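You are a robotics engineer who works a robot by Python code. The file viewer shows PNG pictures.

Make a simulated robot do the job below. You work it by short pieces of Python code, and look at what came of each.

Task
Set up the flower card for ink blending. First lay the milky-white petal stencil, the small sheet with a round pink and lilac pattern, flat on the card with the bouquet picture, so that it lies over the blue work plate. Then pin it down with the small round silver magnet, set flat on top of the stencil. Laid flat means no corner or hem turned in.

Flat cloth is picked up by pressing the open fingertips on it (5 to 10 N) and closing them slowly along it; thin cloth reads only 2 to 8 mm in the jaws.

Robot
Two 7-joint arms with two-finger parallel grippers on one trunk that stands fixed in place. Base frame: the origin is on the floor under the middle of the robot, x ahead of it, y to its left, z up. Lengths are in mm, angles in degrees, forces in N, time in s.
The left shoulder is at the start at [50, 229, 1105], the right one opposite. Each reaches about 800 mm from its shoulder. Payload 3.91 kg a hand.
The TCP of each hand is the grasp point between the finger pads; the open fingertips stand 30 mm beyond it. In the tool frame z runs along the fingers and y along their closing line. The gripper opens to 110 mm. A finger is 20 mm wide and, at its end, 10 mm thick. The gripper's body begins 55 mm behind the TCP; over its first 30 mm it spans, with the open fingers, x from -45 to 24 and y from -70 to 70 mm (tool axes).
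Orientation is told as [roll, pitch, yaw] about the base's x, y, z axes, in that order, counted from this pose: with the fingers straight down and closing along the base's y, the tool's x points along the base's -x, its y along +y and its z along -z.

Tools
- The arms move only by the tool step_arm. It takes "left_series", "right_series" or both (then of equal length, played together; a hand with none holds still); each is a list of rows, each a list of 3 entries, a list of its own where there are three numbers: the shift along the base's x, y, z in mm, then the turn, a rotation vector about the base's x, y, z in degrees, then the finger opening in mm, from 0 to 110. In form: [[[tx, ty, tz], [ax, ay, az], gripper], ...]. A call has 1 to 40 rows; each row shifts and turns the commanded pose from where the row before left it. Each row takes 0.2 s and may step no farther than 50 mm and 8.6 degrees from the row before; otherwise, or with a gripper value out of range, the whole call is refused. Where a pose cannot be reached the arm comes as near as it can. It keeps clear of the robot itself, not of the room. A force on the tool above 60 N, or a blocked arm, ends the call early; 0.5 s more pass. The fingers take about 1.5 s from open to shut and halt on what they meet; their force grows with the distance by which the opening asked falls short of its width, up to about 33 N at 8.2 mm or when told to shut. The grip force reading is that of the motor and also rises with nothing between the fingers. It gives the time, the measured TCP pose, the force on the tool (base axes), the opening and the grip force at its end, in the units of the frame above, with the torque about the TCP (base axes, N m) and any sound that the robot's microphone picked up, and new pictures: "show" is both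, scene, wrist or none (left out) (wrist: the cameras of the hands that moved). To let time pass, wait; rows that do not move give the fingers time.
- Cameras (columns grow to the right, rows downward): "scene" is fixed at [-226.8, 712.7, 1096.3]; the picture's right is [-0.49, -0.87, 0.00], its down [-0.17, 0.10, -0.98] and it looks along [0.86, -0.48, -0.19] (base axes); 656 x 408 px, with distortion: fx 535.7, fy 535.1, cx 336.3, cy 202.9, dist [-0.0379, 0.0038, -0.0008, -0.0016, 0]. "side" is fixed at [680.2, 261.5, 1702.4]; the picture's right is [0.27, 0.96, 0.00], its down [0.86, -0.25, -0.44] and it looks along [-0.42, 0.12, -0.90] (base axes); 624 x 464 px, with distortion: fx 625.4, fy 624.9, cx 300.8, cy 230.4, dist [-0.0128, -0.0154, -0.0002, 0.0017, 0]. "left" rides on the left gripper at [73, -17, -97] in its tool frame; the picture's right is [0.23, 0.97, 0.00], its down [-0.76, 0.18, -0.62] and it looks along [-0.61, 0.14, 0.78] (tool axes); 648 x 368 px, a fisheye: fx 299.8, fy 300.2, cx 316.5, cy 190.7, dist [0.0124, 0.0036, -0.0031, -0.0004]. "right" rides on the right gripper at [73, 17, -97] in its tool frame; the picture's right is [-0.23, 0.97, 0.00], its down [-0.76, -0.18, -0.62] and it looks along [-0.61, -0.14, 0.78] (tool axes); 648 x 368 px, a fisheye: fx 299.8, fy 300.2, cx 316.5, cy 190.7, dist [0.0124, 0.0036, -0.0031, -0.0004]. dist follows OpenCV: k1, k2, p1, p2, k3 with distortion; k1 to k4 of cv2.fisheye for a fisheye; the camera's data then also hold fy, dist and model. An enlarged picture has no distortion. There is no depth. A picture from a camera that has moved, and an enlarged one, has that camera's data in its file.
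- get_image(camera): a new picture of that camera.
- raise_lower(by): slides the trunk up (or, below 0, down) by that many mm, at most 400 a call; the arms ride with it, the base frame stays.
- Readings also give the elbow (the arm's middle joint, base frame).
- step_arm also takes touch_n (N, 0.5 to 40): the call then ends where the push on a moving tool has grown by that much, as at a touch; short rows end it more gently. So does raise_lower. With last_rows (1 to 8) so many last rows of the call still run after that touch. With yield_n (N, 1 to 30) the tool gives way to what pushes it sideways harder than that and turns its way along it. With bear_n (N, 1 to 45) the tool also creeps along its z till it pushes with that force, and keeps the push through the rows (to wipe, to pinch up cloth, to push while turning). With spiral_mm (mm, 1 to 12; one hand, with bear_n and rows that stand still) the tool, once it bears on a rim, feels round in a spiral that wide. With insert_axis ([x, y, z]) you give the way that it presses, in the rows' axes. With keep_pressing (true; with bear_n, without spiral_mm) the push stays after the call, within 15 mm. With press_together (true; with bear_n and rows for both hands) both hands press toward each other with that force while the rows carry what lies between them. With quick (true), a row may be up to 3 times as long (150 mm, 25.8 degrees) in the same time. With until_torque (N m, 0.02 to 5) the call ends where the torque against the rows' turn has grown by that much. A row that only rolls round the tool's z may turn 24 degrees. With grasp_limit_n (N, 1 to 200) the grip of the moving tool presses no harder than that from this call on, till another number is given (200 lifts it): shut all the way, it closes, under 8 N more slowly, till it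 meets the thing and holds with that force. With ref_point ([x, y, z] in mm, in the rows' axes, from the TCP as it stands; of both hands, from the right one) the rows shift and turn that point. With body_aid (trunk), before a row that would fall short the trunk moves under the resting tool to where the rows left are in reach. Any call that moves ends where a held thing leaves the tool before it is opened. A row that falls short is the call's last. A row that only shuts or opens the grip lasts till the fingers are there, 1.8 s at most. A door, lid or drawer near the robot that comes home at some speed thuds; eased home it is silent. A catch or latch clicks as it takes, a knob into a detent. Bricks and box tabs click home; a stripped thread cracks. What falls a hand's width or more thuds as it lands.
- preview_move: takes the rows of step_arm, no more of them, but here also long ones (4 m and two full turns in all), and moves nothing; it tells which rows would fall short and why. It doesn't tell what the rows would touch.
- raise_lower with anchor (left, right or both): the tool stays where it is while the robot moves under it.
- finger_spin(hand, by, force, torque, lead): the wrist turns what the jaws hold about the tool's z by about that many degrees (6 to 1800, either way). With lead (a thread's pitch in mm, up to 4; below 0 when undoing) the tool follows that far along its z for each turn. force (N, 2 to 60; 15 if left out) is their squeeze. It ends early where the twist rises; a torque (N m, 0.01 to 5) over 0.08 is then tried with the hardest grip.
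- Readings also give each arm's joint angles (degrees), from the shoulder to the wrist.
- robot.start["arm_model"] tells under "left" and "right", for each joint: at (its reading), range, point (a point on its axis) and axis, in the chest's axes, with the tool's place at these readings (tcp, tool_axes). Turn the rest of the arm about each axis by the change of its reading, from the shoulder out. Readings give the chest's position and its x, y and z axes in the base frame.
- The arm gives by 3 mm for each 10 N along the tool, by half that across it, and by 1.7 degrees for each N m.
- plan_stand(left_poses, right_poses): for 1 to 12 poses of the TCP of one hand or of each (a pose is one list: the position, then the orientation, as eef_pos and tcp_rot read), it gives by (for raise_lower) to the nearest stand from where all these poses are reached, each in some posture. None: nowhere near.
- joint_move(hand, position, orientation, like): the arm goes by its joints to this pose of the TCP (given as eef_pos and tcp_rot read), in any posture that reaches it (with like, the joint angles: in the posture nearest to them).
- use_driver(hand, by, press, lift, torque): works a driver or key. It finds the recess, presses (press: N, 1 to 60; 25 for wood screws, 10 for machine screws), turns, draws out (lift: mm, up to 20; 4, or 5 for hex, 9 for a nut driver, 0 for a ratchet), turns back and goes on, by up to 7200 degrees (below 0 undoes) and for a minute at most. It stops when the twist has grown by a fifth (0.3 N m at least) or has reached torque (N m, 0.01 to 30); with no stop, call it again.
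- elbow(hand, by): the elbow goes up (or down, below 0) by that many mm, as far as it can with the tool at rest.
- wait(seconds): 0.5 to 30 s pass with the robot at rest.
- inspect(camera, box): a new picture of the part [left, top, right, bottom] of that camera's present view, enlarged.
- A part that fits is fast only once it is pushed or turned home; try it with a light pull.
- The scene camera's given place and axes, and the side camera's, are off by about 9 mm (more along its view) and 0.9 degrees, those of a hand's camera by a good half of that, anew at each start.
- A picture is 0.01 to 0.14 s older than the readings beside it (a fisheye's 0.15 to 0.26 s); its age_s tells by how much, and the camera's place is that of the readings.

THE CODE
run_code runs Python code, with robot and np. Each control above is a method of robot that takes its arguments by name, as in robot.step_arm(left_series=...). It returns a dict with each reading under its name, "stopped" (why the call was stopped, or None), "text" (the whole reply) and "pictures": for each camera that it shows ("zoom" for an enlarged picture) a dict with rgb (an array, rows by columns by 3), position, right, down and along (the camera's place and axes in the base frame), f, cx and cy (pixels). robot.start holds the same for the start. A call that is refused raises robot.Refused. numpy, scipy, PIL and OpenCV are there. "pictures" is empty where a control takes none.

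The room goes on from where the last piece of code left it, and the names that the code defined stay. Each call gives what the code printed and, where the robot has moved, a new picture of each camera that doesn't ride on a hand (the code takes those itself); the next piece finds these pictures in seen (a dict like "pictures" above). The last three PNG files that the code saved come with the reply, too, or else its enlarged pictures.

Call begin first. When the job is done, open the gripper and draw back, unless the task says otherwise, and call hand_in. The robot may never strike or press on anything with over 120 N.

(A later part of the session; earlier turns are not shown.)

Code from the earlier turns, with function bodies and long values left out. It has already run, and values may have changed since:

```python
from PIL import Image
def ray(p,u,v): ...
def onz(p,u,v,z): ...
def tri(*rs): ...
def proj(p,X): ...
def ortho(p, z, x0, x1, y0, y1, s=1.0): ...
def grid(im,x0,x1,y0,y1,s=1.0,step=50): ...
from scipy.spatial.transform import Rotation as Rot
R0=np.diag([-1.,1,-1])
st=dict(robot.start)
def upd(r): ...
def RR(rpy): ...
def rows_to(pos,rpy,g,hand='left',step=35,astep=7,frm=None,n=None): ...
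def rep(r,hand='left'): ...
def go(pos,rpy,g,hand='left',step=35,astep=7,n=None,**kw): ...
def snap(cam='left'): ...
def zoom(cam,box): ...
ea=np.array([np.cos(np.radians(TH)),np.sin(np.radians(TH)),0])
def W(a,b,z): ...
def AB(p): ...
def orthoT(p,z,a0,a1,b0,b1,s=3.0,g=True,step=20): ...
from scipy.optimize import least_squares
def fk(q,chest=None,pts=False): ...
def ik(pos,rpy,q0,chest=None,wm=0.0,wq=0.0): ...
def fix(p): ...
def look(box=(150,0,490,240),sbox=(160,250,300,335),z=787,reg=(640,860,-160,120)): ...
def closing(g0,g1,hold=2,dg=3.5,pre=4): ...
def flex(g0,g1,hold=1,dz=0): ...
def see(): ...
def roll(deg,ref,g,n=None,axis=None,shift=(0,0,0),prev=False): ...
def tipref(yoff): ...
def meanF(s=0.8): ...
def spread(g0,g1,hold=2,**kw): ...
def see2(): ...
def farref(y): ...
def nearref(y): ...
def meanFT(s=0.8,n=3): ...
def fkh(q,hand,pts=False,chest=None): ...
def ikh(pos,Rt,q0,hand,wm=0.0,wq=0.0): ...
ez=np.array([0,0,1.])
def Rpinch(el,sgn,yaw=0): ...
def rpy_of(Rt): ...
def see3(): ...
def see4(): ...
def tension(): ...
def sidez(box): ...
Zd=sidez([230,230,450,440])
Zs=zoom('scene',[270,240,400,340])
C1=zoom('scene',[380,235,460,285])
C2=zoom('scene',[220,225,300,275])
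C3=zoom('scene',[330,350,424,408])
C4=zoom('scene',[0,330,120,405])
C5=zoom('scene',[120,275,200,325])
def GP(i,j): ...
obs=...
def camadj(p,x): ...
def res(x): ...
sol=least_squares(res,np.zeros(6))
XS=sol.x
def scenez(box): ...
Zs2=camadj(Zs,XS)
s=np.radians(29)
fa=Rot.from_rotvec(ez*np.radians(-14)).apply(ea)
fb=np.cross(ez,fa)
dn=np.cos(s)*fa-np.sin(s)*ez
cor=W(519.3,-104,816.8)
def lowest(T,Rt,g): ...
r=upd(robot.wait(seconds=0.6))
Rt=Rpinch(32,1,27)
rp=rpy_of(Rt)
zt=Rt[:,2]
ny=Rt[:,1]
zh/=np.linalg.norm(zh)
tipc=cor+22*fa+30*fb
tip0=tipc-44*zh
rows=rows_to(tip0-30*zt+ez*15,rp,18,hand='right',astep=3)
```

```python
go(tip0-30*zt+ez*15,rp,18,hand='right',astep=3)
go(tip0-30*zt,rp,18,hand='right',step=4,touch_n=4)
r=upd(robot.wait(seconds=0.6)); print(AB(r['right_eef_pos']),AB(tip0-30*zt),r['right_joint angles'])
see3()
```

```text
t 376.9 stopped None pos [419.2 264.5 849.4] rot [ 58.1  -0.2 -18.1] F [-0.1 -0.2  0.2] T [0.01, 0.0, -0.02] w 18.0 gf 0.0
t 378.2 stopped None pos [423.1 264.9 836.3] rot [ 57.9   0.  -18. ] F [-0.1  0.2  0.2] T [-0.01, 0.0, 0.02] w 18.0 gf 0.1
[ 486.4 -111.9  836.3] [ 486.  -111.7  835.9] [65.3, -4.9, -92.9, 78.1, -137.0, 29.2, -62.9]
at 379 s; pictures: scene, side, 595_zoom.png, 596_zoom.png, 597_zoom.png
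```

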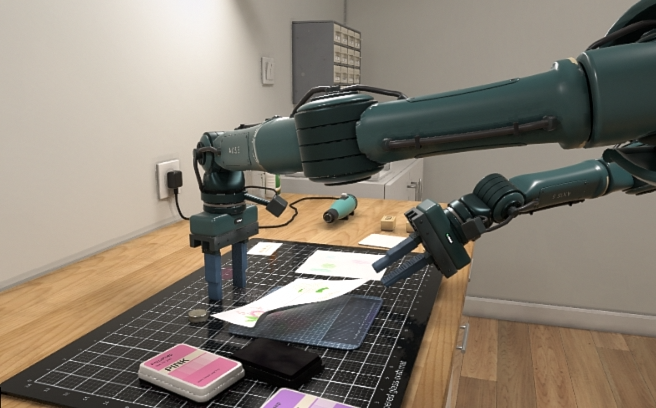

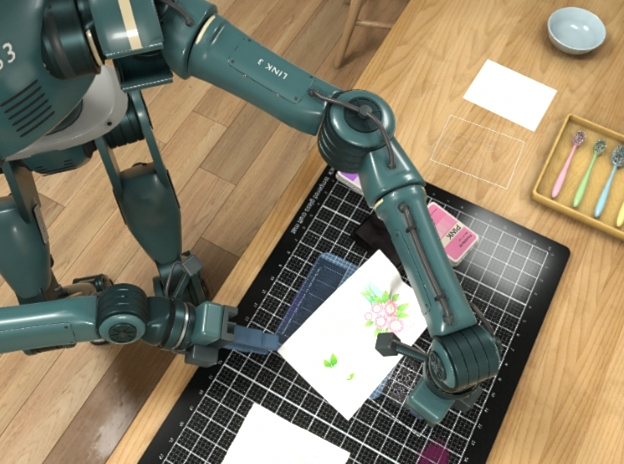

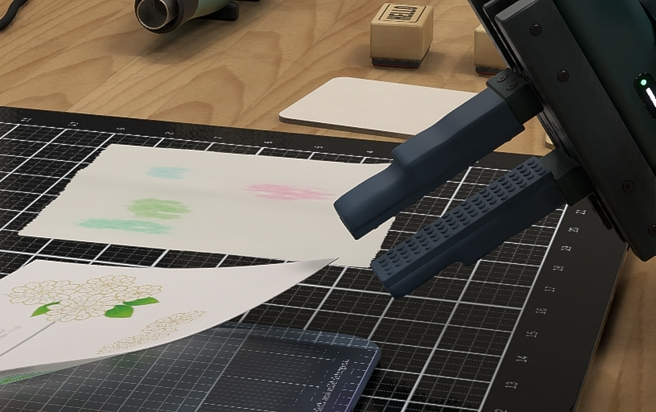

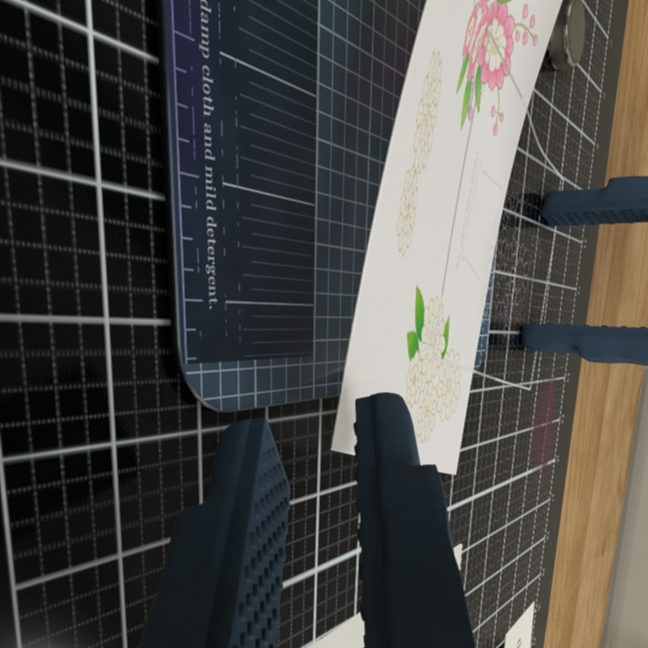

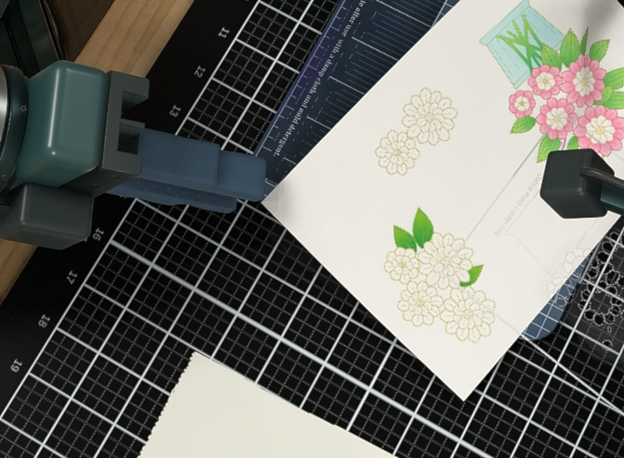

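```python
tipc2=tip0+38*zh; tipc2[2]=814
go(tipc2-30*zt,rp,18,hand='right',step=3,touch_n=4)
zoom('scene',[290,215,450,315])
rows=[[[0,0,1.2],[0,0,0],float(g)] for g in (14,10,6)]+[[[0,0,0],[0,0,0],6]]*3
r=upd(robot.step_arm(right_series=rows)); rep(r,'right')
r=upd(robot.step_arm(right_series=[[[0,0,0],[0,0,0],1.0]]*4,grasp_limit_n=8)); rep(r,'right')
r=upd(robot.wait(seconds=0.6)); rep(r,'right')
zoom('scene',[200,215,450,370]); Zd=sidez([230,230,450,440])
```

```text
t 381.9 stopped None pos [435.8 301.9 830.7] rot [ 57.9   0.  -18. ] F [-0.5 -0.6  0.8] T [0.02, 0.0, 0.01] w 18.0 gf 0.0
t 383.1 stopped None pos [435.6 301.  834.5] rot [ 58.1   0.3 -18.1] F [ 0.1 -0.1 -0.3] T [0.0, -0.01, 0.02] w 6.1 gf 0.4
t 384.3 stopped None pos [435.5 300.8 834.7] rot [ 58.1   0.3 -18.1] F [ 0.8  0.5 -0.6] T [0.03, -0.05, 0.03] w 1.7 gf 19.5
t 384.9 stopped None pos [435.5 300.9 834.7] rot [ 58.1   0.3 -18.1] F [ 0.6 -0.6 -0.2] T [0.01, -0.02, 0.0] w 1.7 gf 19.7
at 385 s; pictures: scene, side, 600_zoom.png, 604_zoom.png, 605_zoom.png
```

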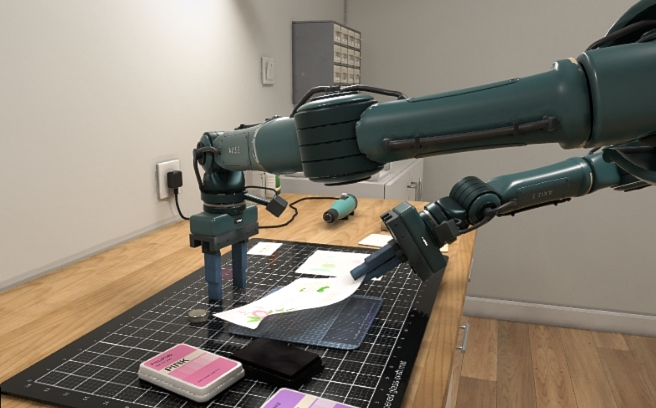

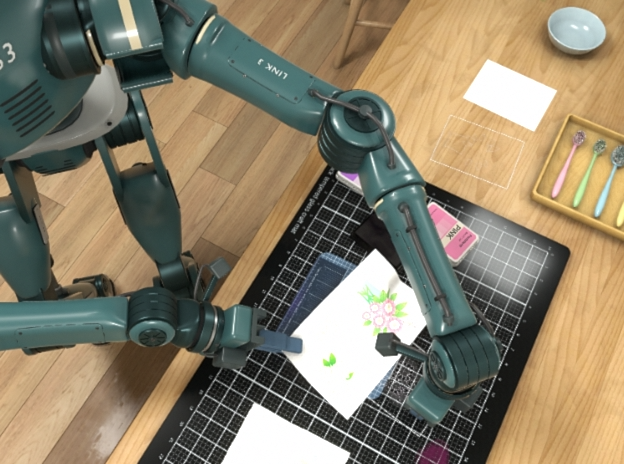

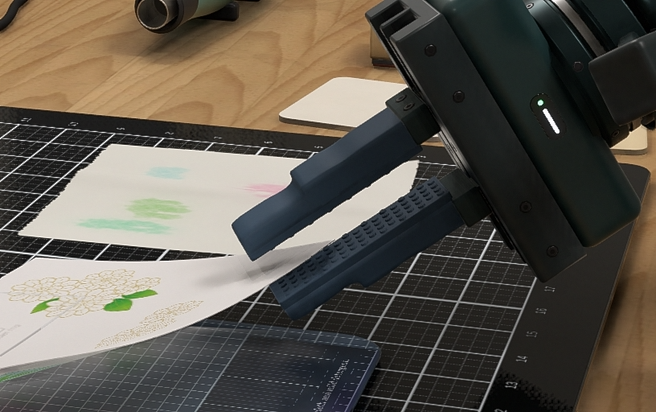

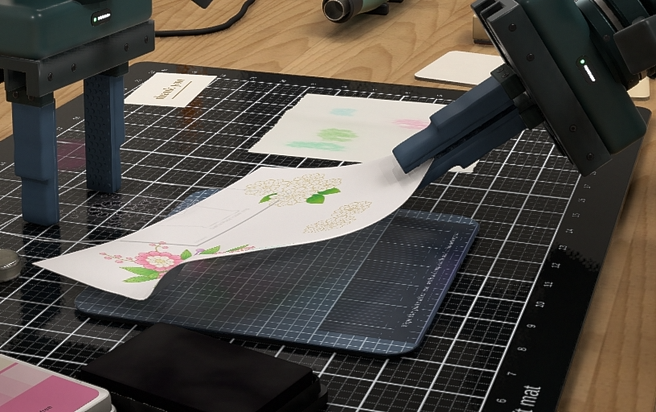

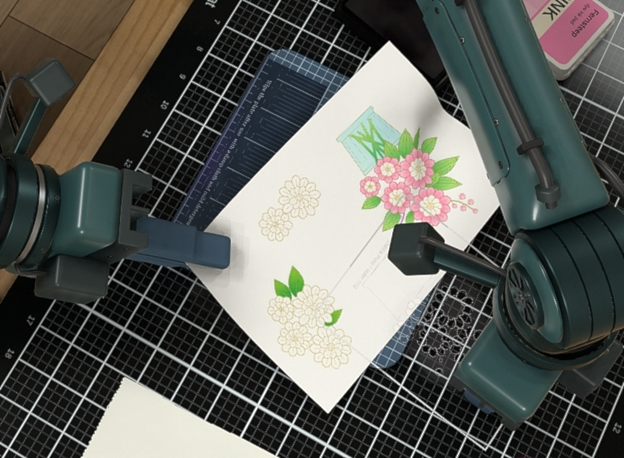

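```python
def rtip():
    R=RR(st['right_tcp_rot']).as_matrix()@R0; return R[:,2]*25
xax=(RR(st['right_tcp_rot']).as_matrix()@R0)[:,0]
rows=[[[0,0,1.0],list(map(float,-xax*2)),1.0]]*4
print((Rot.from_rotvec(np.radians(-xax*8))).apply(zt),zt)
r=upd(robot.step_arm(right_series=rows,ref_point=list(map(float,rtip())),touch_n=4)); rep(r,'right')
rows=rows_to(W(812,-54,st['left_eef_pos'][2]),[0,0,46.2],50,n=20)
print(robot.preview_move(left_series=rows)['text'])
```

```text
[ 0.3  0.9 -0.4] [ 0.3  0.8 -0.5]
t 386.1 stopped None pos [435.5 299.7 835.3] rot [ 65.6   0.2 -18.2] F [-0.8 -0.1  0.2] T [0.0, 0.03, -0.01] w 1.7 gf 20.1
left hand would fall short: row 11, 12, 13, 14, 15, 16, 17, 18, 19, 20 (row 11: the arm is stretched; short by 4.0 mm and 0.0 degrees; no clear posture reaches the last pose from here; it does with the tool turned by [22.0, -21.0, 0.0] degrees about the base axes; with body_aid the robot looks for a place from which the rows are in reach)
at 386 s; pictures: scene, side
```

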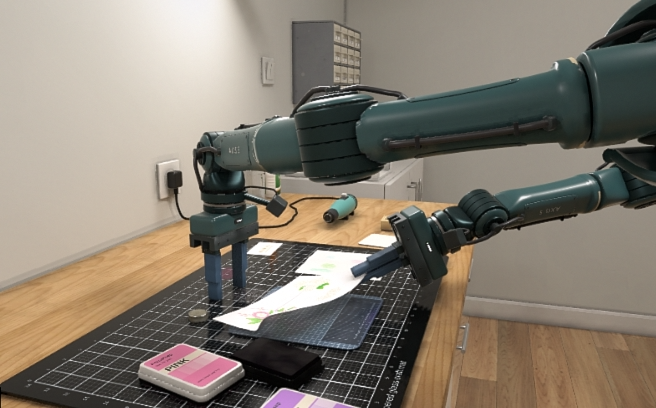

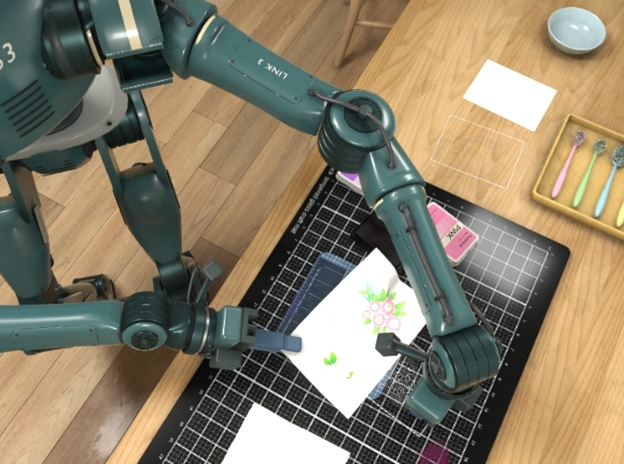

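```python
n=12
sh=W(1,-34,0)
rows=[[list(map(float,sh/n)),[0,0,14.5/n],1.0]]*n
print(robot.preview_move(right_series=rows)['text'])
r=upd(robot.step_arm(right_series=rows,ref_point=list(map(float,rtip())),touch_n=5)); rep(r,'right')
rows=rows_to(W(768,-54,st['left_eef_pos'][2]),[0,0,46.2],50,n=12)
r=upd(robot.step_arm(left_series=rows,bear_n=3)); rep(r); print(AB(r['left_eef_pos']))
r=upd(robot.step_arm(left_series=[[[0,0,2],[0,0,0],50]]*6))
go(W(725,-54,832),[0,0,46.2],50,step=15)
upd(robot.wait(seconds=0.5))
P=fix(snap()); Image.fromarray(orthoT(P,787,620,840,-160,120)).save('a.png')
Image.fromarray(zoom('scene',[150,225,400,370])['rgb']).save('b.png'); Zd=sidez([230,230,450,440]); Image.fromarray(Zd['rgb']).save('c.png')
```

```text
every row is in reach
t 389.2 stopped None pos [466.9 274.8 835.9] rot [66.1  0.3 -3.3] F [-0.1 -0.4  1.2] T [-0.03, 0.03, -0.04] w 1.7 gf 20.2
t 391.9 stopped None pos [581.4 506.  816.9] rot [ 0.1  0.2 46.3] F [-1.5 -0.5  2.2] T [0.01, 0.0, -0.02] w 49.7 gf 0.1
[768.9 -53.3 816.9]
t 394.5 stopped None pos [549.8 476.5 831.3] rot [-0.3 -0.3 46.3] F [-0.5  0.1 -0.4] T [-0.04, 0.0, 0.01] w 49.7 gf 0.1
at 395 s; pictures: scene, side, a.png, b.png, c.png
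```

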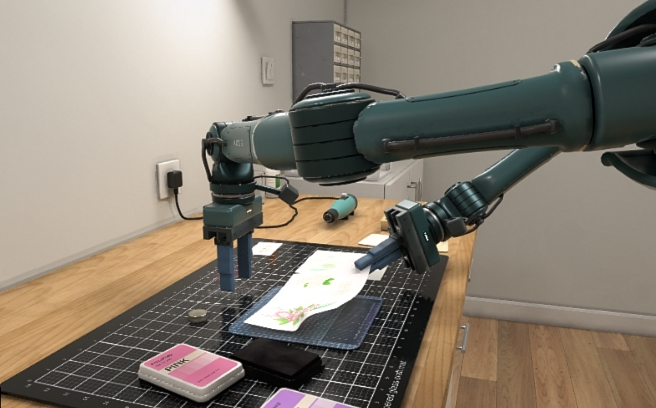

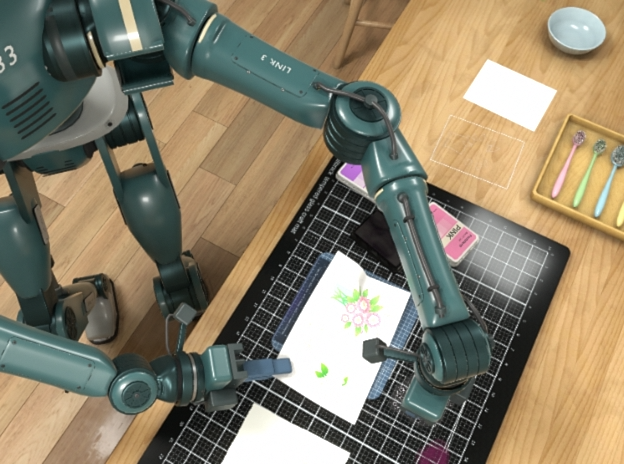

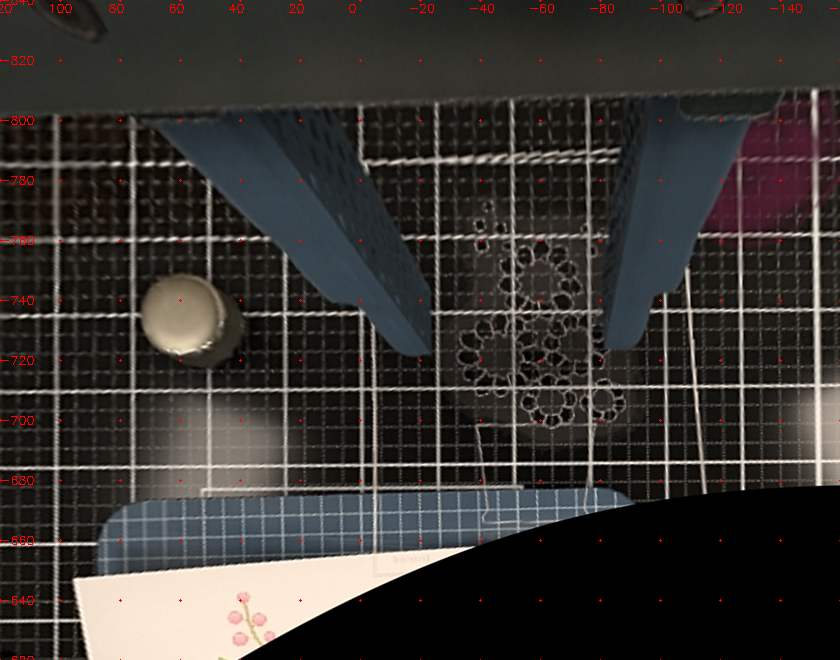

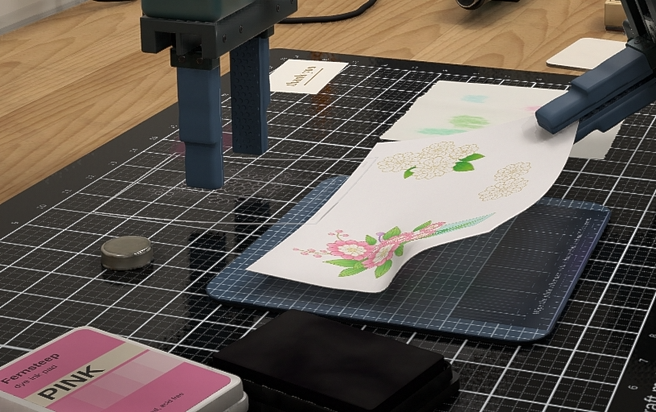

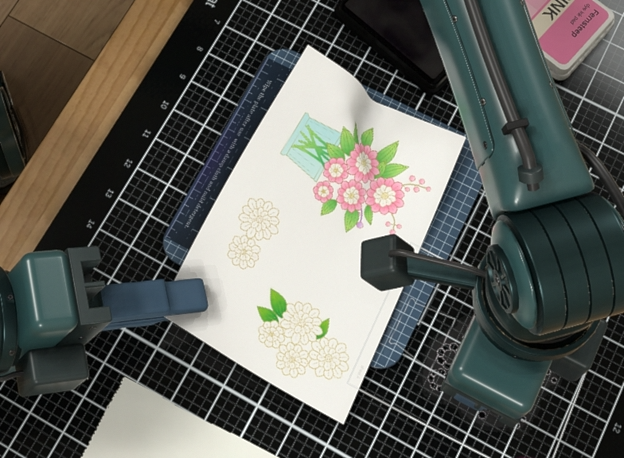

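```python
r=upd(robot.step_arm(left_series=[[[0,0,-1.5],[0,0,0],50]]*6+[[[0,0,-0.7],[0,0,0],50]]*14,touch_n=1.8)); rep(r)
p=AB(st['left_eef_pos'])
rows=rows_to(W(768,p[1]+3,p[2]),[0,0,45.2],50,n=14)
r=upd(robot.step_arm(left_series=rows,bear_n=3)); rep(r); print(AB(r['left_eef_pos']))
r=upd(robot.step_arm(left_series=[[[0,0,2],[0,0,0],50]]*6))
go(W(735,0,890),[0,0,46.2],60,step=15)
upd(robot.wait(seconds=0.5))
Zm=fix(zoom('left',[130,0,510,260])); Image.fromarray(orthoT(Zm,787,640,860,-160,120)).save('a.png')
Zms=scenez([150,255,290,340]); Image.fromarray(Zms['rgb']).save('b.png'); Image.fromarray(Zm['rgb']).save('c.png')
```

```text
t 398.5 stopped stopped in row 15 (left hand): the force on the tool changed by as much as was asked; the commanded pose now lies on the row's line, as far along as the tool got pos [550.4 476.9 817.4] rot [-0.3 -0.2 46.2] F [-0.3  0.3  0.2] T [0.0, 0.02, -0.02] w 49.7 gf 0.0
t 401.6 stopped None pos [577.  507.3 816.1] rot [ 0.   0.2 45.2] F [-0.5  0.4  1.4] T [0.03, 0.05, 0.02] w 49.7 gf 0.0
[766.7 -49.3 816.1]
t 404.7 stopped None pos [518.9 519.6 890.9] rot [ 0.   0.1 46.4] F [-0.2  0.3 -0.2] T [0.01, -0.01, -0.01] w 59.9 gf 0.1
at 405 s; pictures: scene, side, a.png, b.png, c.png
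```

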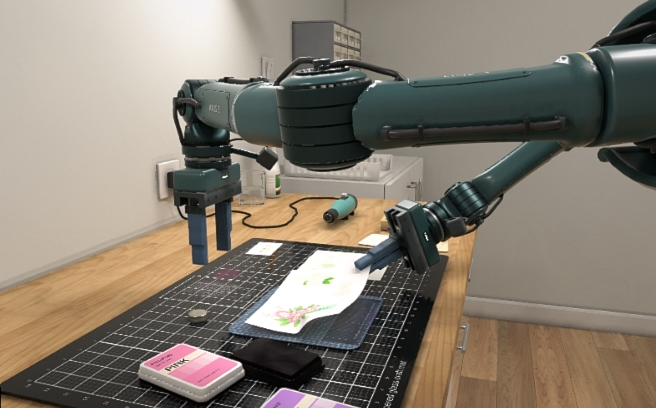

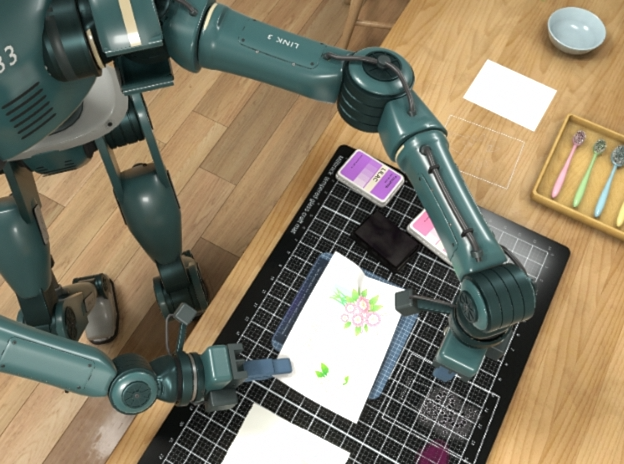

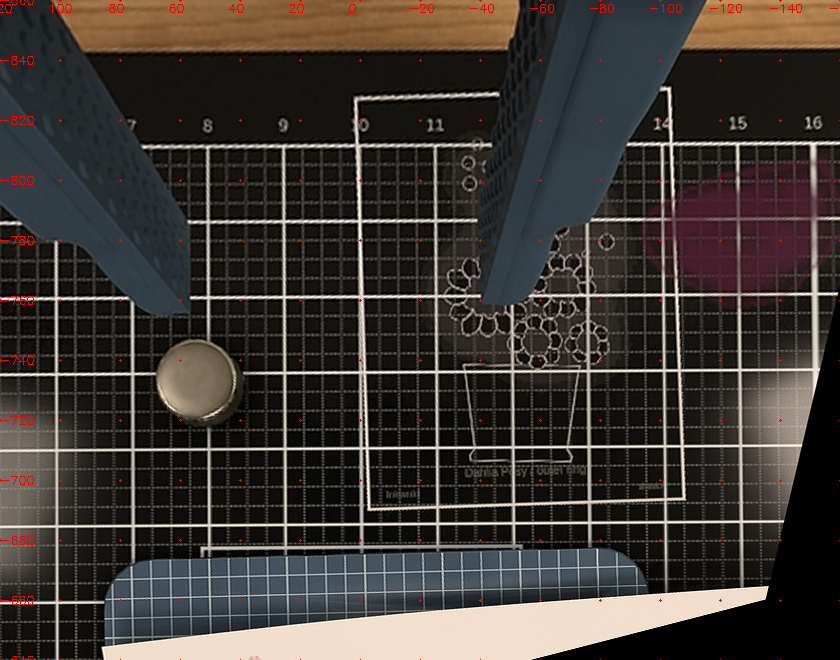

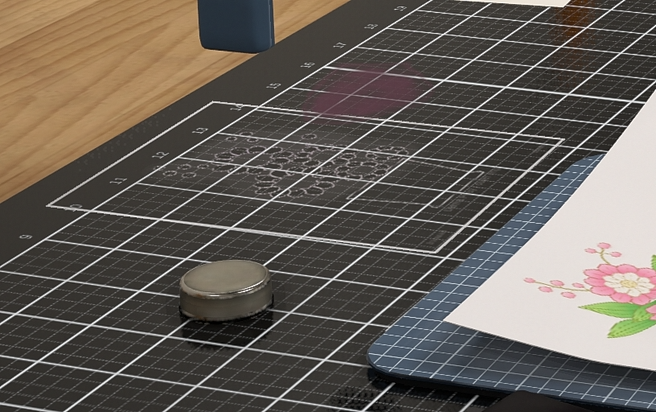

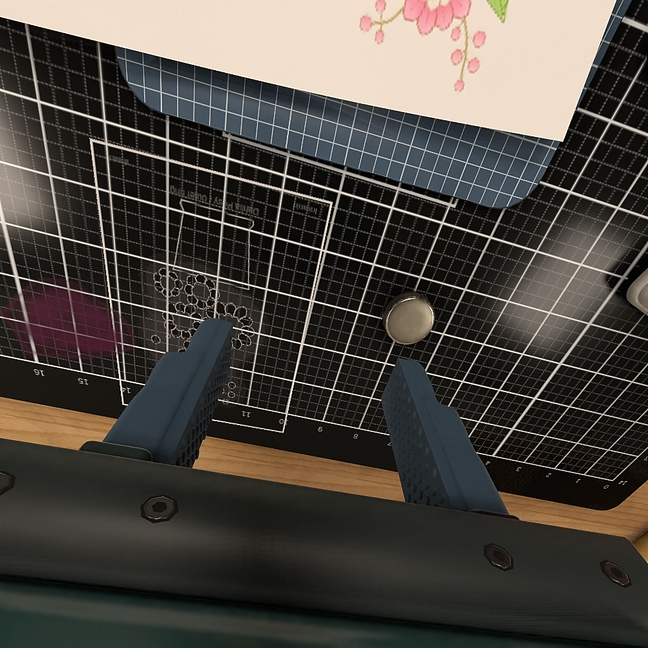

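```python
Rr=RR(st['right_tcp_rot']).as_matrix()@R0; zt=Rr[:,2]
r=upd(robot.step_arm(right_series=[[[0,0,0],[0,0,0],float(g)] for g in (5,5,9,9,13,13,17,17,20,20)])); rep(r,'right')
d=(-zt*0.7-np.array([zt[0],zt[1],0])*0.35)*3
r=upd(robot.step_arm(right_series=[[list(map(float,d)),[0,0,0],20]]*17,touch_n=4)); rep(r,'right')
go(np.array(st['right_eef_pos'])+np.array([-10,-50,50]),st['right_tcp_rot'],20,hand='right',step=20)
x,e=tri(ray(Zm,409,322),ray(Zms,225,277)); print('magnet top',AB(x),e)
print('dia',np.linalg.norm(onz(Zm,385,320,x[2])-onz(Zm,434,324,x[2])))
scenez([220,255,400,360]); sidez([230,230,450,440])
```

```text
t 407.3 stopped None pos [467.2 274.9 835.7] rot [66.   0.3 -3.3] F [-0.3 -1.1 -1. ] T [0.0, 0.02, -0.01] w 20.6 gf 0.0
t 411.1 stopped None pos [463.3 228.1 851.8] rot [66.   0.3 -3.3] F [0.  0.4 0.1] T [0.0, 0.02, 0.03] w 20.6 gf 0.1
t 412.4 stopped None pos [453.5 178.2 901.2] rot [66.   0.3 -3.3] F [-0.1  0.6  0. ] T [0.0, -0.02, -0.02] w 20.6 gf 0.0
magnet top [730.9  51.4 795.4] [0.5245872165187295, 0.5245872165186246]
dia 26.521378588351475
at 412 s; pictures: scene, side, 631_zoom.png, 632_zoom.png
```

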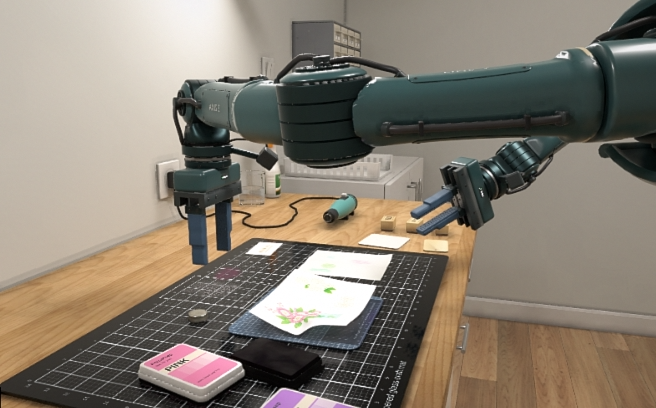

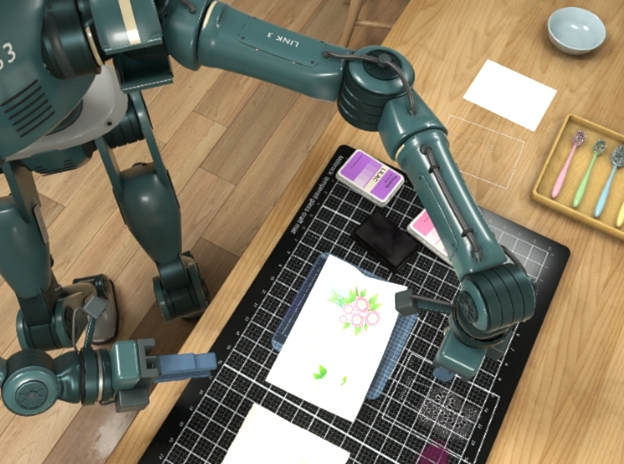

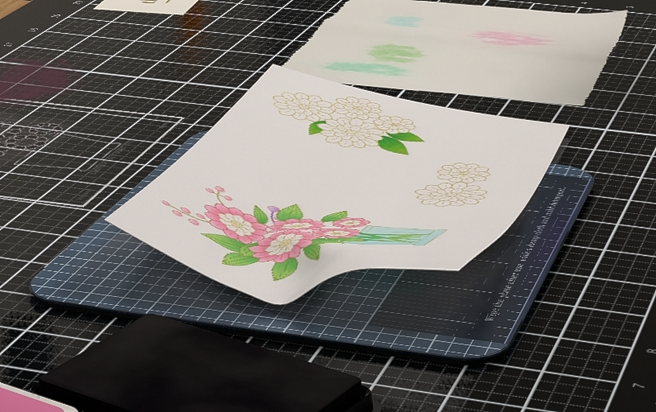

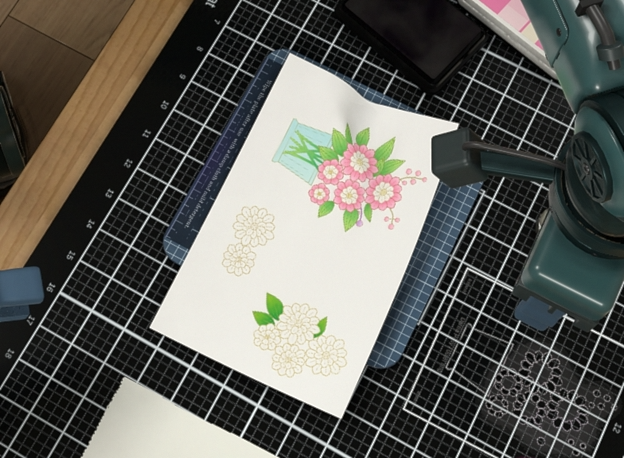

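```python
Zs=scenez([220,255,400,360]); Zd=sidez([230,230,450,440])
for nm,u1,u2 in [('near R',(150,327),(569,127)),('far R',(342,418),(274,65)),('near L',(290,54),(459,270)),('far L',(460,123),(105,219)),('kink',(368,100),(280,304))]:
    x,e=tri(ray(Zd,*u1),ray(Zs,*u2)); print(nm,AB(x),np.round(e,1))
go(W(731,51.4,850),[0,0,46.2],50,step=15)
go(W(731,51.4,828),[0,0,46.2],50,step=8)
go(W(731,51.4,820.5),[0,0,46.2],50,step=2,touch_n=4)
r=upd(robot.wait(seconds=0.6)); print(AB(r['left_eef_pos']))
Z=fix(zoom('left',[230,50,410,190])); Image.fromarray(Z['rgb']).save('a.png')
Image.fromarray(orthoT(Z,794,700,780,10,95,s=6,step=10)).save('b.png')
Image.fromarray(scenez([170,290,230,330])['rgb']).save('c.png')
```

```text
near R [ 520.8 -143.6  789.2] [0.1 0.1]
far R [ 659.2 -137.   805.8] [0.6 0.6]
near L [512.9  67.8 814.4] [0.6 0.6]
far L [640.8  76.3 819.8] [0.9 0.9]
kink [575.9  71.5 794.5] [0. 0.]
t 413.7 stopped None pos [480.9 553.2 850.5] rot [ 0.1 -0.2 46.3] F [0.3 0.2 0.4] T [-0.02, 0.02, -0.02] w 50.0 gf 0.0
t 414.8 stopped None pos [480.  553.8 828.1] rot [ 0.   0.2 46. ] F [ 0.2 -0.1 -0.4] T [-0.01, 0.04, 0.05] w 50.0 gf 0.1
t 415.9 stopped None pos [481.7 553.4 819.6] rot [ 0.   0.2 46. ] F [0.1 0.2 0.4] T [-0.01, 0.0, 0.01] w 50.0 gf 0.1
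[731.9  50.6 819.8]
at 417 s; pictures: scene, side, a.png, b.png, c.png
```

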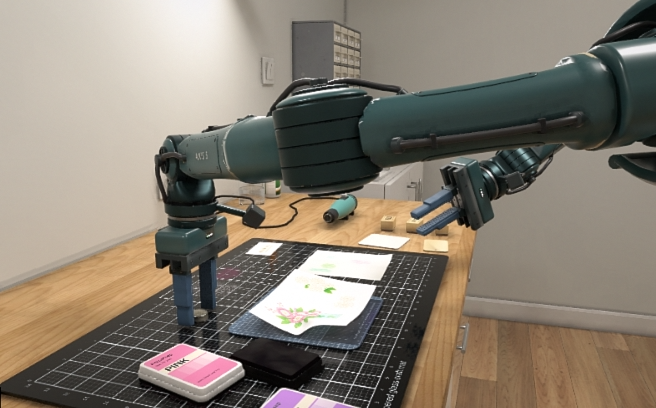

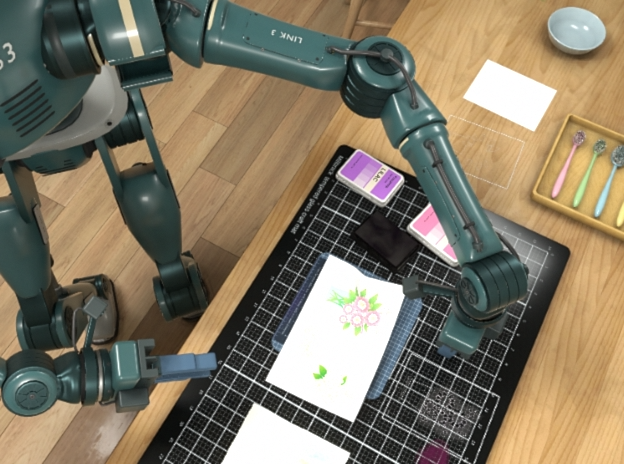

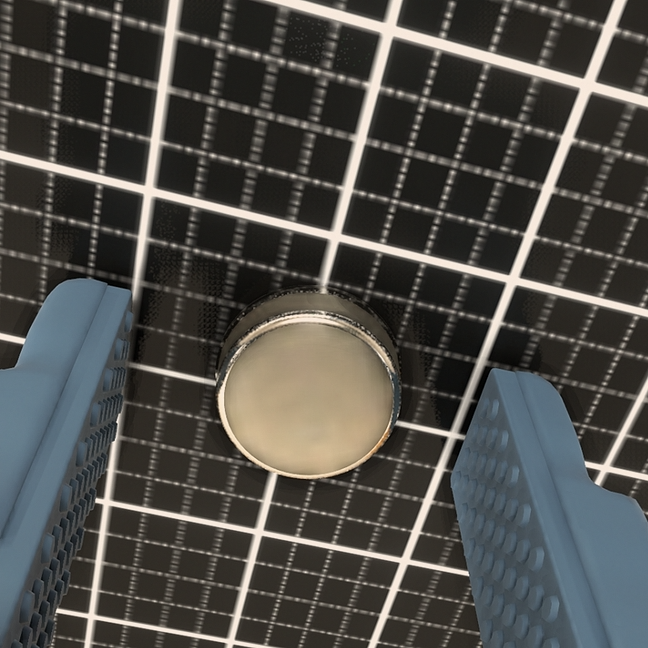

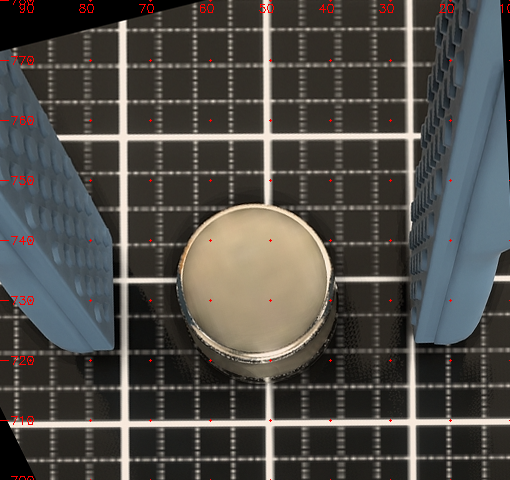

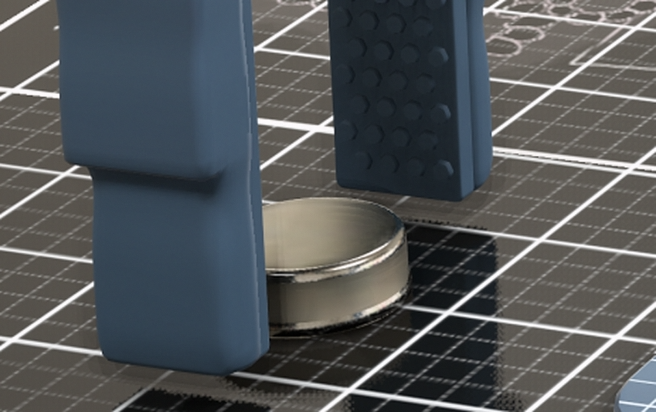

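```python
r=upd(robot.step_arm(left_series=[[[0,0,0.6],[0,0,0],40]]+[[[0,0,0],[0,0,0],float(g)] for g in (34,30,26,22,18,12,12,12)])); rep(r); print(AB(r['left_eef_pos']))
zg=r['left_eef_pos'][2]
r=upd(robot.step_arm(left_series=[[[0,0,3],[0,0,0],12]]*4+[[[0,0,12],[0,0,0],12]]*3)); rep(r)
meanF()
scenez([170,260,240,320])
go(W(579,48,862),[0,0,46.2],12,step=15)
meanF()
scenez([220,235,400,360]); zoom('left',[130,0,510,260])
```

```text
t 419.1 stopped None pos [481.1 553.1 820.2] rot [ 0.2 -0.2 46.5] F [-0.3 -0.1  0.8] T [0.0, -0.01, 0.02] w 25.6 gf 31.9
[731.3  50.9 820.2]
t 420.9 stopped None pos [482.7 553.6 868.6] rot [ 0.2 -0.3 46.5] F [ 0.5 -0.6 -0.5] T [-0.04, -0.02, 0.01] w 25.6 gf 31.5
[732.5  50.8 868.2] F [-0.44, 0.03, -0.14]
t 424.3 stopped None pos [375.9 444.2 863. ] rot [ 0.1  0.1 45.9] F [ 0.  -0.6  0.2] T [0.01, 0.01, 0.01] w 25.6 gf 31.6
[579.7  48.2 863.1] F [-0.07, 0.1, 0.04]
at 425 s; pictures: scene, side, 646_zoom.png, 649_zoom.png, 650_zoom.png
```

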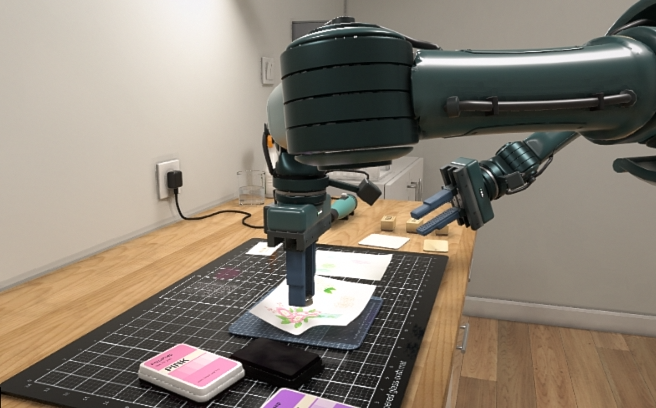

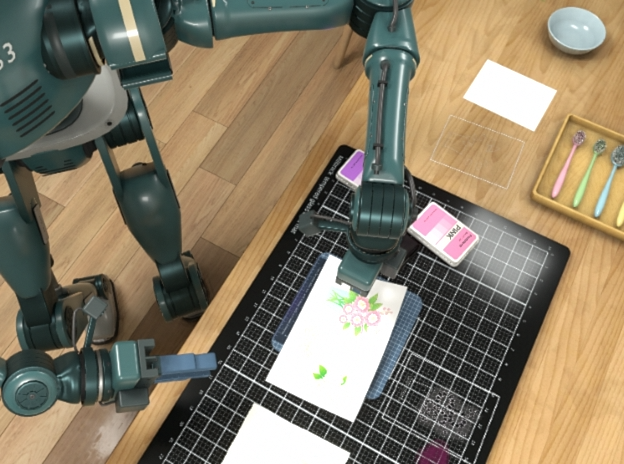

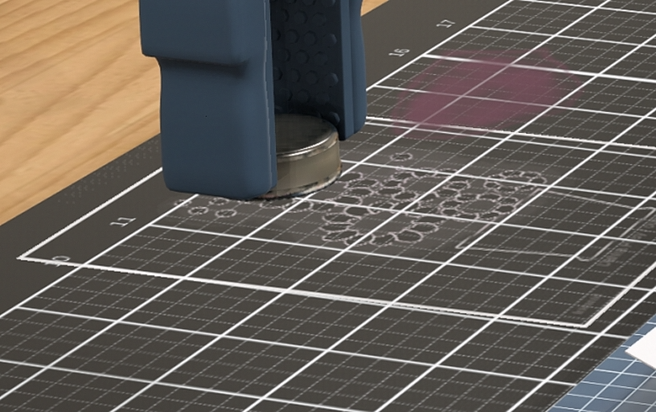

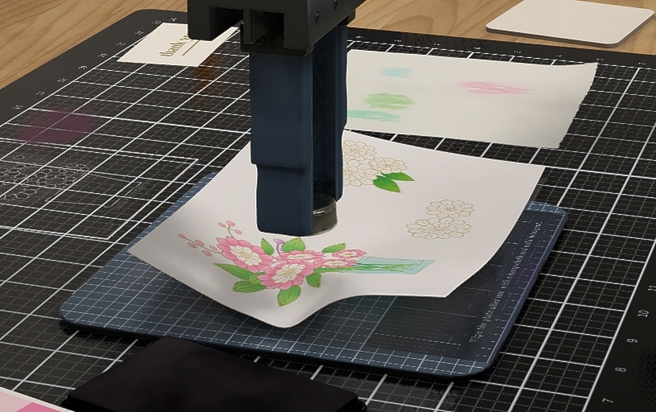

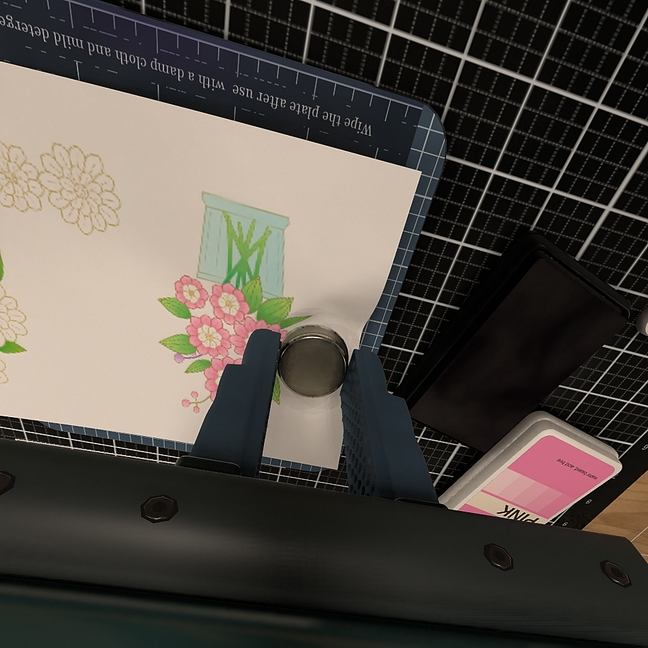

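```python
go(W(578,54,842),[0,0,46.2],12,step=4)
for i in range(22):
    r=upd(robot.step_arm(left_series=[[[0,0,-1.0],[0,0,0],12]]+[[[0,0,0],[0,0,0],12]]*3))
    F=np.array(r['left_mean force']); print(i,AB(r['left_eef_pos']),AB(F),r['stopped'])
    if F[2]>5 or r['left_eef_pos'][2]<824: break
scenez([220,255,400,360]); zoom('left',[130,0,510,260])
```

```text
t 426.7 stopped None pos [369.3 445.5 840.9] rot [-0.3 -0.2 46.2] F [-0.3  0.1 -1.2] T [0.01, 0.0, -0.03] w 25.6 gf 32.0
0 [576.2  54.  840.7] [ 0.2 -0.1 -0.2] None
1 [576.4  54.1 838.7] [-0.1 -0.   0.2] None
2 [577.9  54.  838.1] [ 0.1 -0.3 -0.2] None
3 [577.2  53.1 837. ] [ 0.   0.3 -0.3] None
4 [577.4  54.6 836. ] [ 0.1  0.1 -0.1] None
5 [577.2  54.8 834.4] [-0.   0.1 -0.4] None
6 [576.8  55.4 832.7] [-0.4  0.2 -0.2] None
7 [577.1  54.5 832.9] [-0.1  0.1  0.1] None
8 [575.8  54.9 832.2] [ 0.1 -0.1 -0.1] None
9 [575.9  54.7 830.5] [-0.4 -0.   0. ] None
10 [575.4  55.1 829.8] [-0.1 -0.1  0.2] None
11 [577.6  54.4 829.3] [-0.3  0.1  0.7] None
12 [577.6  54.2 828.9] [-0.5 -0.3  1.2] None
13 [577.4  53.2 827.7] [ 0.  -0.3  1.6] None
14 [577.2  54.5 827. ] [0.3 0.1 2.5] None
15 [577.1  54.5 826.8] [-0.2  0.4  2.2] None
16 [576.3  53.6 823.9] [0.2 0.8 2.8] None
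at 442 s; pictures: scene, side, 670_zoom.png, 671_zoom.png
```

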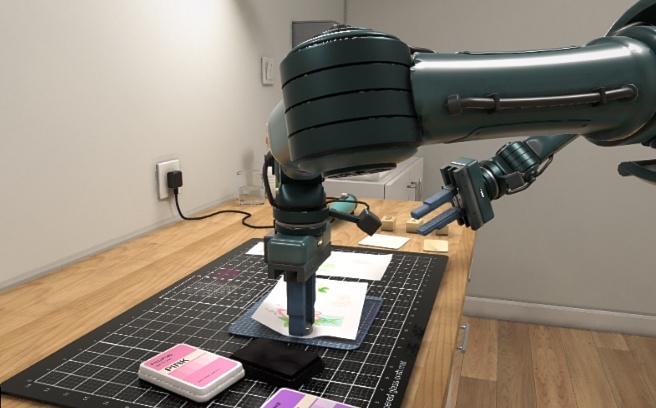

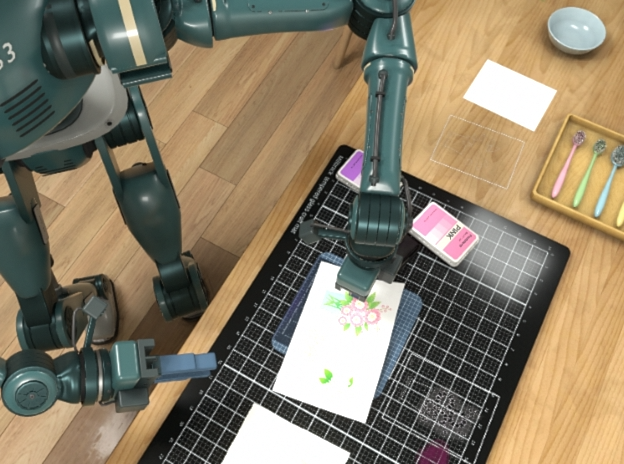

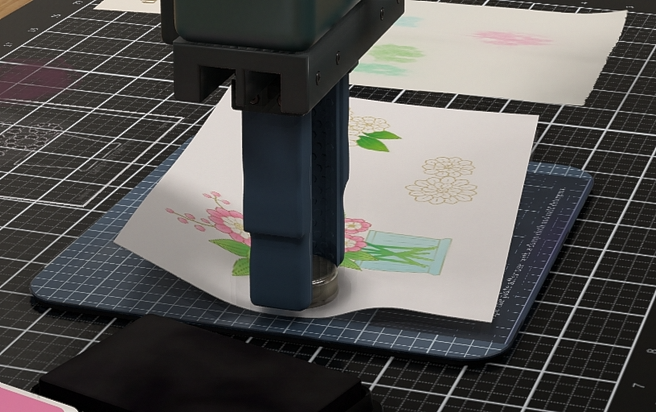

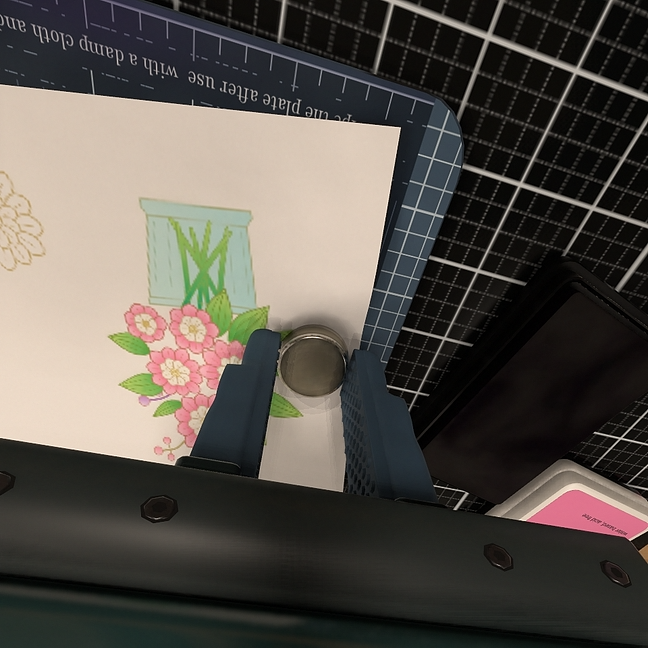

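```python
for i in range(6):
    r=upd(robot.step_arm(left_series=[[[0,0,-0.8],[0,0,0],12]]+[[[0,0,0],[0,0,0],12]]*3))
    F=np.array(r['left_mean force']); print(i,AB(r['left_eef_pos']),AB(F),r['stopped'])
    if F[2]>6.5: break
meanF(4)
scenez([220,255,400,360])
for i in range(10):
    r=upd(robot.step_arm(left_series=[[[0,0,1.2],[0,0,0],12]]+[[[0,0,0],[0,0,0],12]]*2))
    F=np.array(r['left_mean force']); print(i,AB(r['left_eef_pos']),AB(F),r['stopped'])
go(W(578,54,880),[0,0,46.2],12,step=5)
robot.wait(seconds=1)
Zs=scenez([220,255,400,360]); Zd=sidez([230,230,450,440])
```

```text
0 [576.2  53.6 823.4] [-0.4  0.4  3.9] None
1 [576.2  53.6 823.4] [0.1 0.1 3.6] None
2 [577.4  53.6 823.4] [-0.3 -0.3  4.5] None
3 [578.1  53.6 823.3] [-1.   0.3  6.6] None
[577.7  54.4 824.6] F [-0.32, 0.26, 6.44]
0 [577.5  55.2 824.1] [0.2 1.  4.6] None
1 [577.4  55.3 824.4] [-0.   0.4  3.5] None
2 [578.1  55.6 825.4] [0.7 0.1 2. ] None
3 [576.9  55.  825.8] [0.6 0.3 1.1] None
4 [575.9  54.6 827.5] [0.6 0.  0.5] None
5 [575.9  54.5 827.8] [0.2 0.  0.8] None
6 [576.6  54.7 828.5] [-0.1 -0.2  0.2] None
7 [576.6  54.9 831.7] [ 0.1  0.  -0.1] None
8 [577.1  55.6 832. ] [-0.3 -0.5 -0.8] None
9 [576.9  54.2 832.5] [ 0.2 -0.5 -0.2] None
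t 459.6 stopped None pos [369.3 448.1 879.1] rot [ 0.2  0.1 46.2] F [-0.3  0.2  0.7] T [-0.02, -0.01, -0.01] w 25.6 gf 31.7
at 461 s; pictures: scene, side, 678_zoom.png, 691_zoom.png, 692_zoom.png
```

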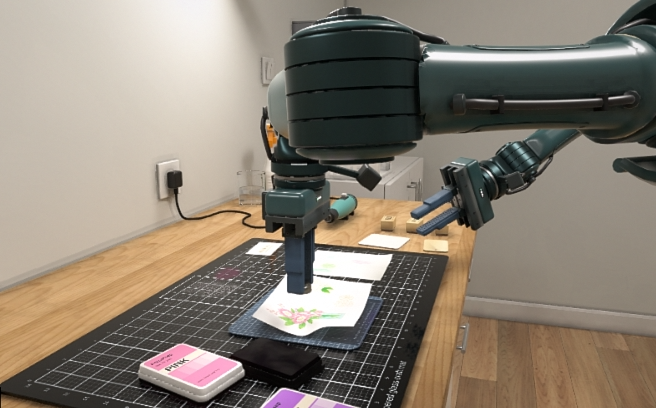

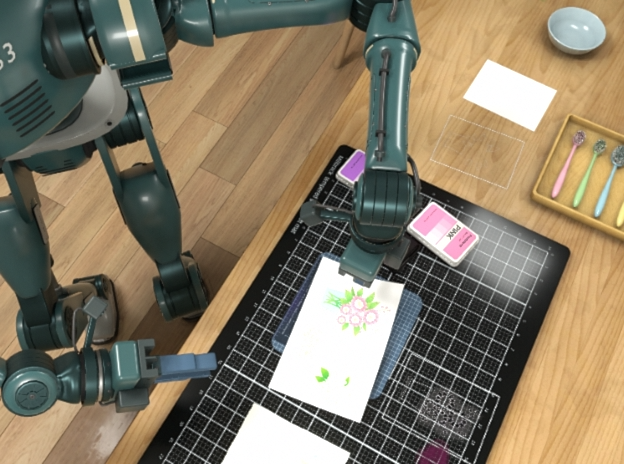

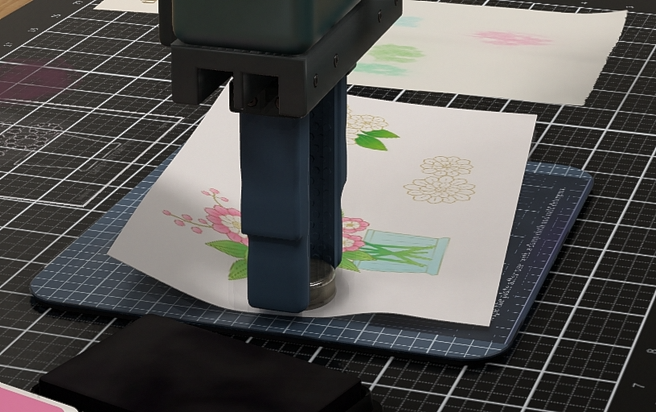

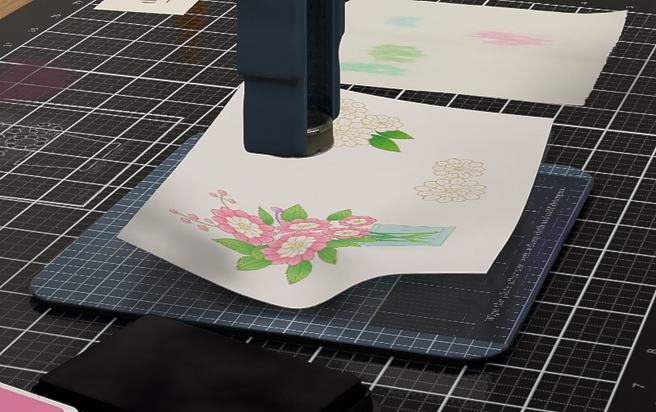

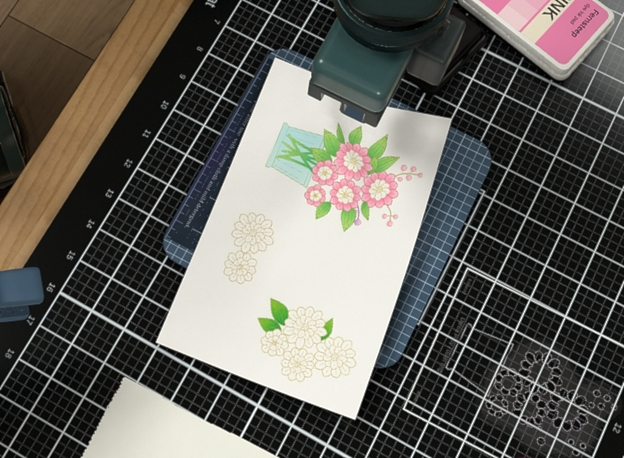

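```python
for nm,u1,u2 in [('near R',(157,344),(551,120)),('far R',(357,419),(243,80)),('near L',(275,55),(487,273)),('far L',(451,118),(118,238))]:
    x,e=tri(ray(Zd,*u1),ray(Zs,*u2)); print(nm,AB(x),np.round(e,1))
go(W(628,-55,865),[0,0,46.2],12,step=15)
go(W(628,-55,845),[0,0,46.2],12,step=5)
go(W(628,-55,826.5),[0,0,46.2],12,step=2,touch_n=3)
meanF()
Zs=scenez([220,245,400,360]); Zd=sidez([230,230,450,440])
```

```text
near R [ 530.6 -150.9  788.8] [0.2 0.2]
far R [ 669.9 -130.9  799.4] [1.6 1.6]
near L [503.9  62.8 812.4] [0.2 0.2]
far L [634.   79.1 814.6] [0.4 0.4]
t 462.8 stopped None pos [483.2 405.3 866.1] rot [-0.2  0.  46.4] F [-0.4  1.  -0.2] T [0.01, 0.02, 0.02] w 25.6 gf 31.7
t 464.1 stopped None pos [484.6 403.2 845.1] rot [-0.2  0.  46.4] F [-0.9 -0.3 -0.7] T [-0.01, 0.01, 0.02] w 25.6 gf 31.5
t 466.5 stopped None pos [482.6 406.6 825.5] rot [ 0.1  0.1 46. ] F [ 0.2 -0.1 -0.1] T [-0.02, 0.01, 0.01] w 25.6 gf 31.8
[628.6 -53.7 825.6] F [0.3, 0.43, -0.23]
at 467 s; pictures: scene, side, 698_zoom.png, 699_zoom.png
```

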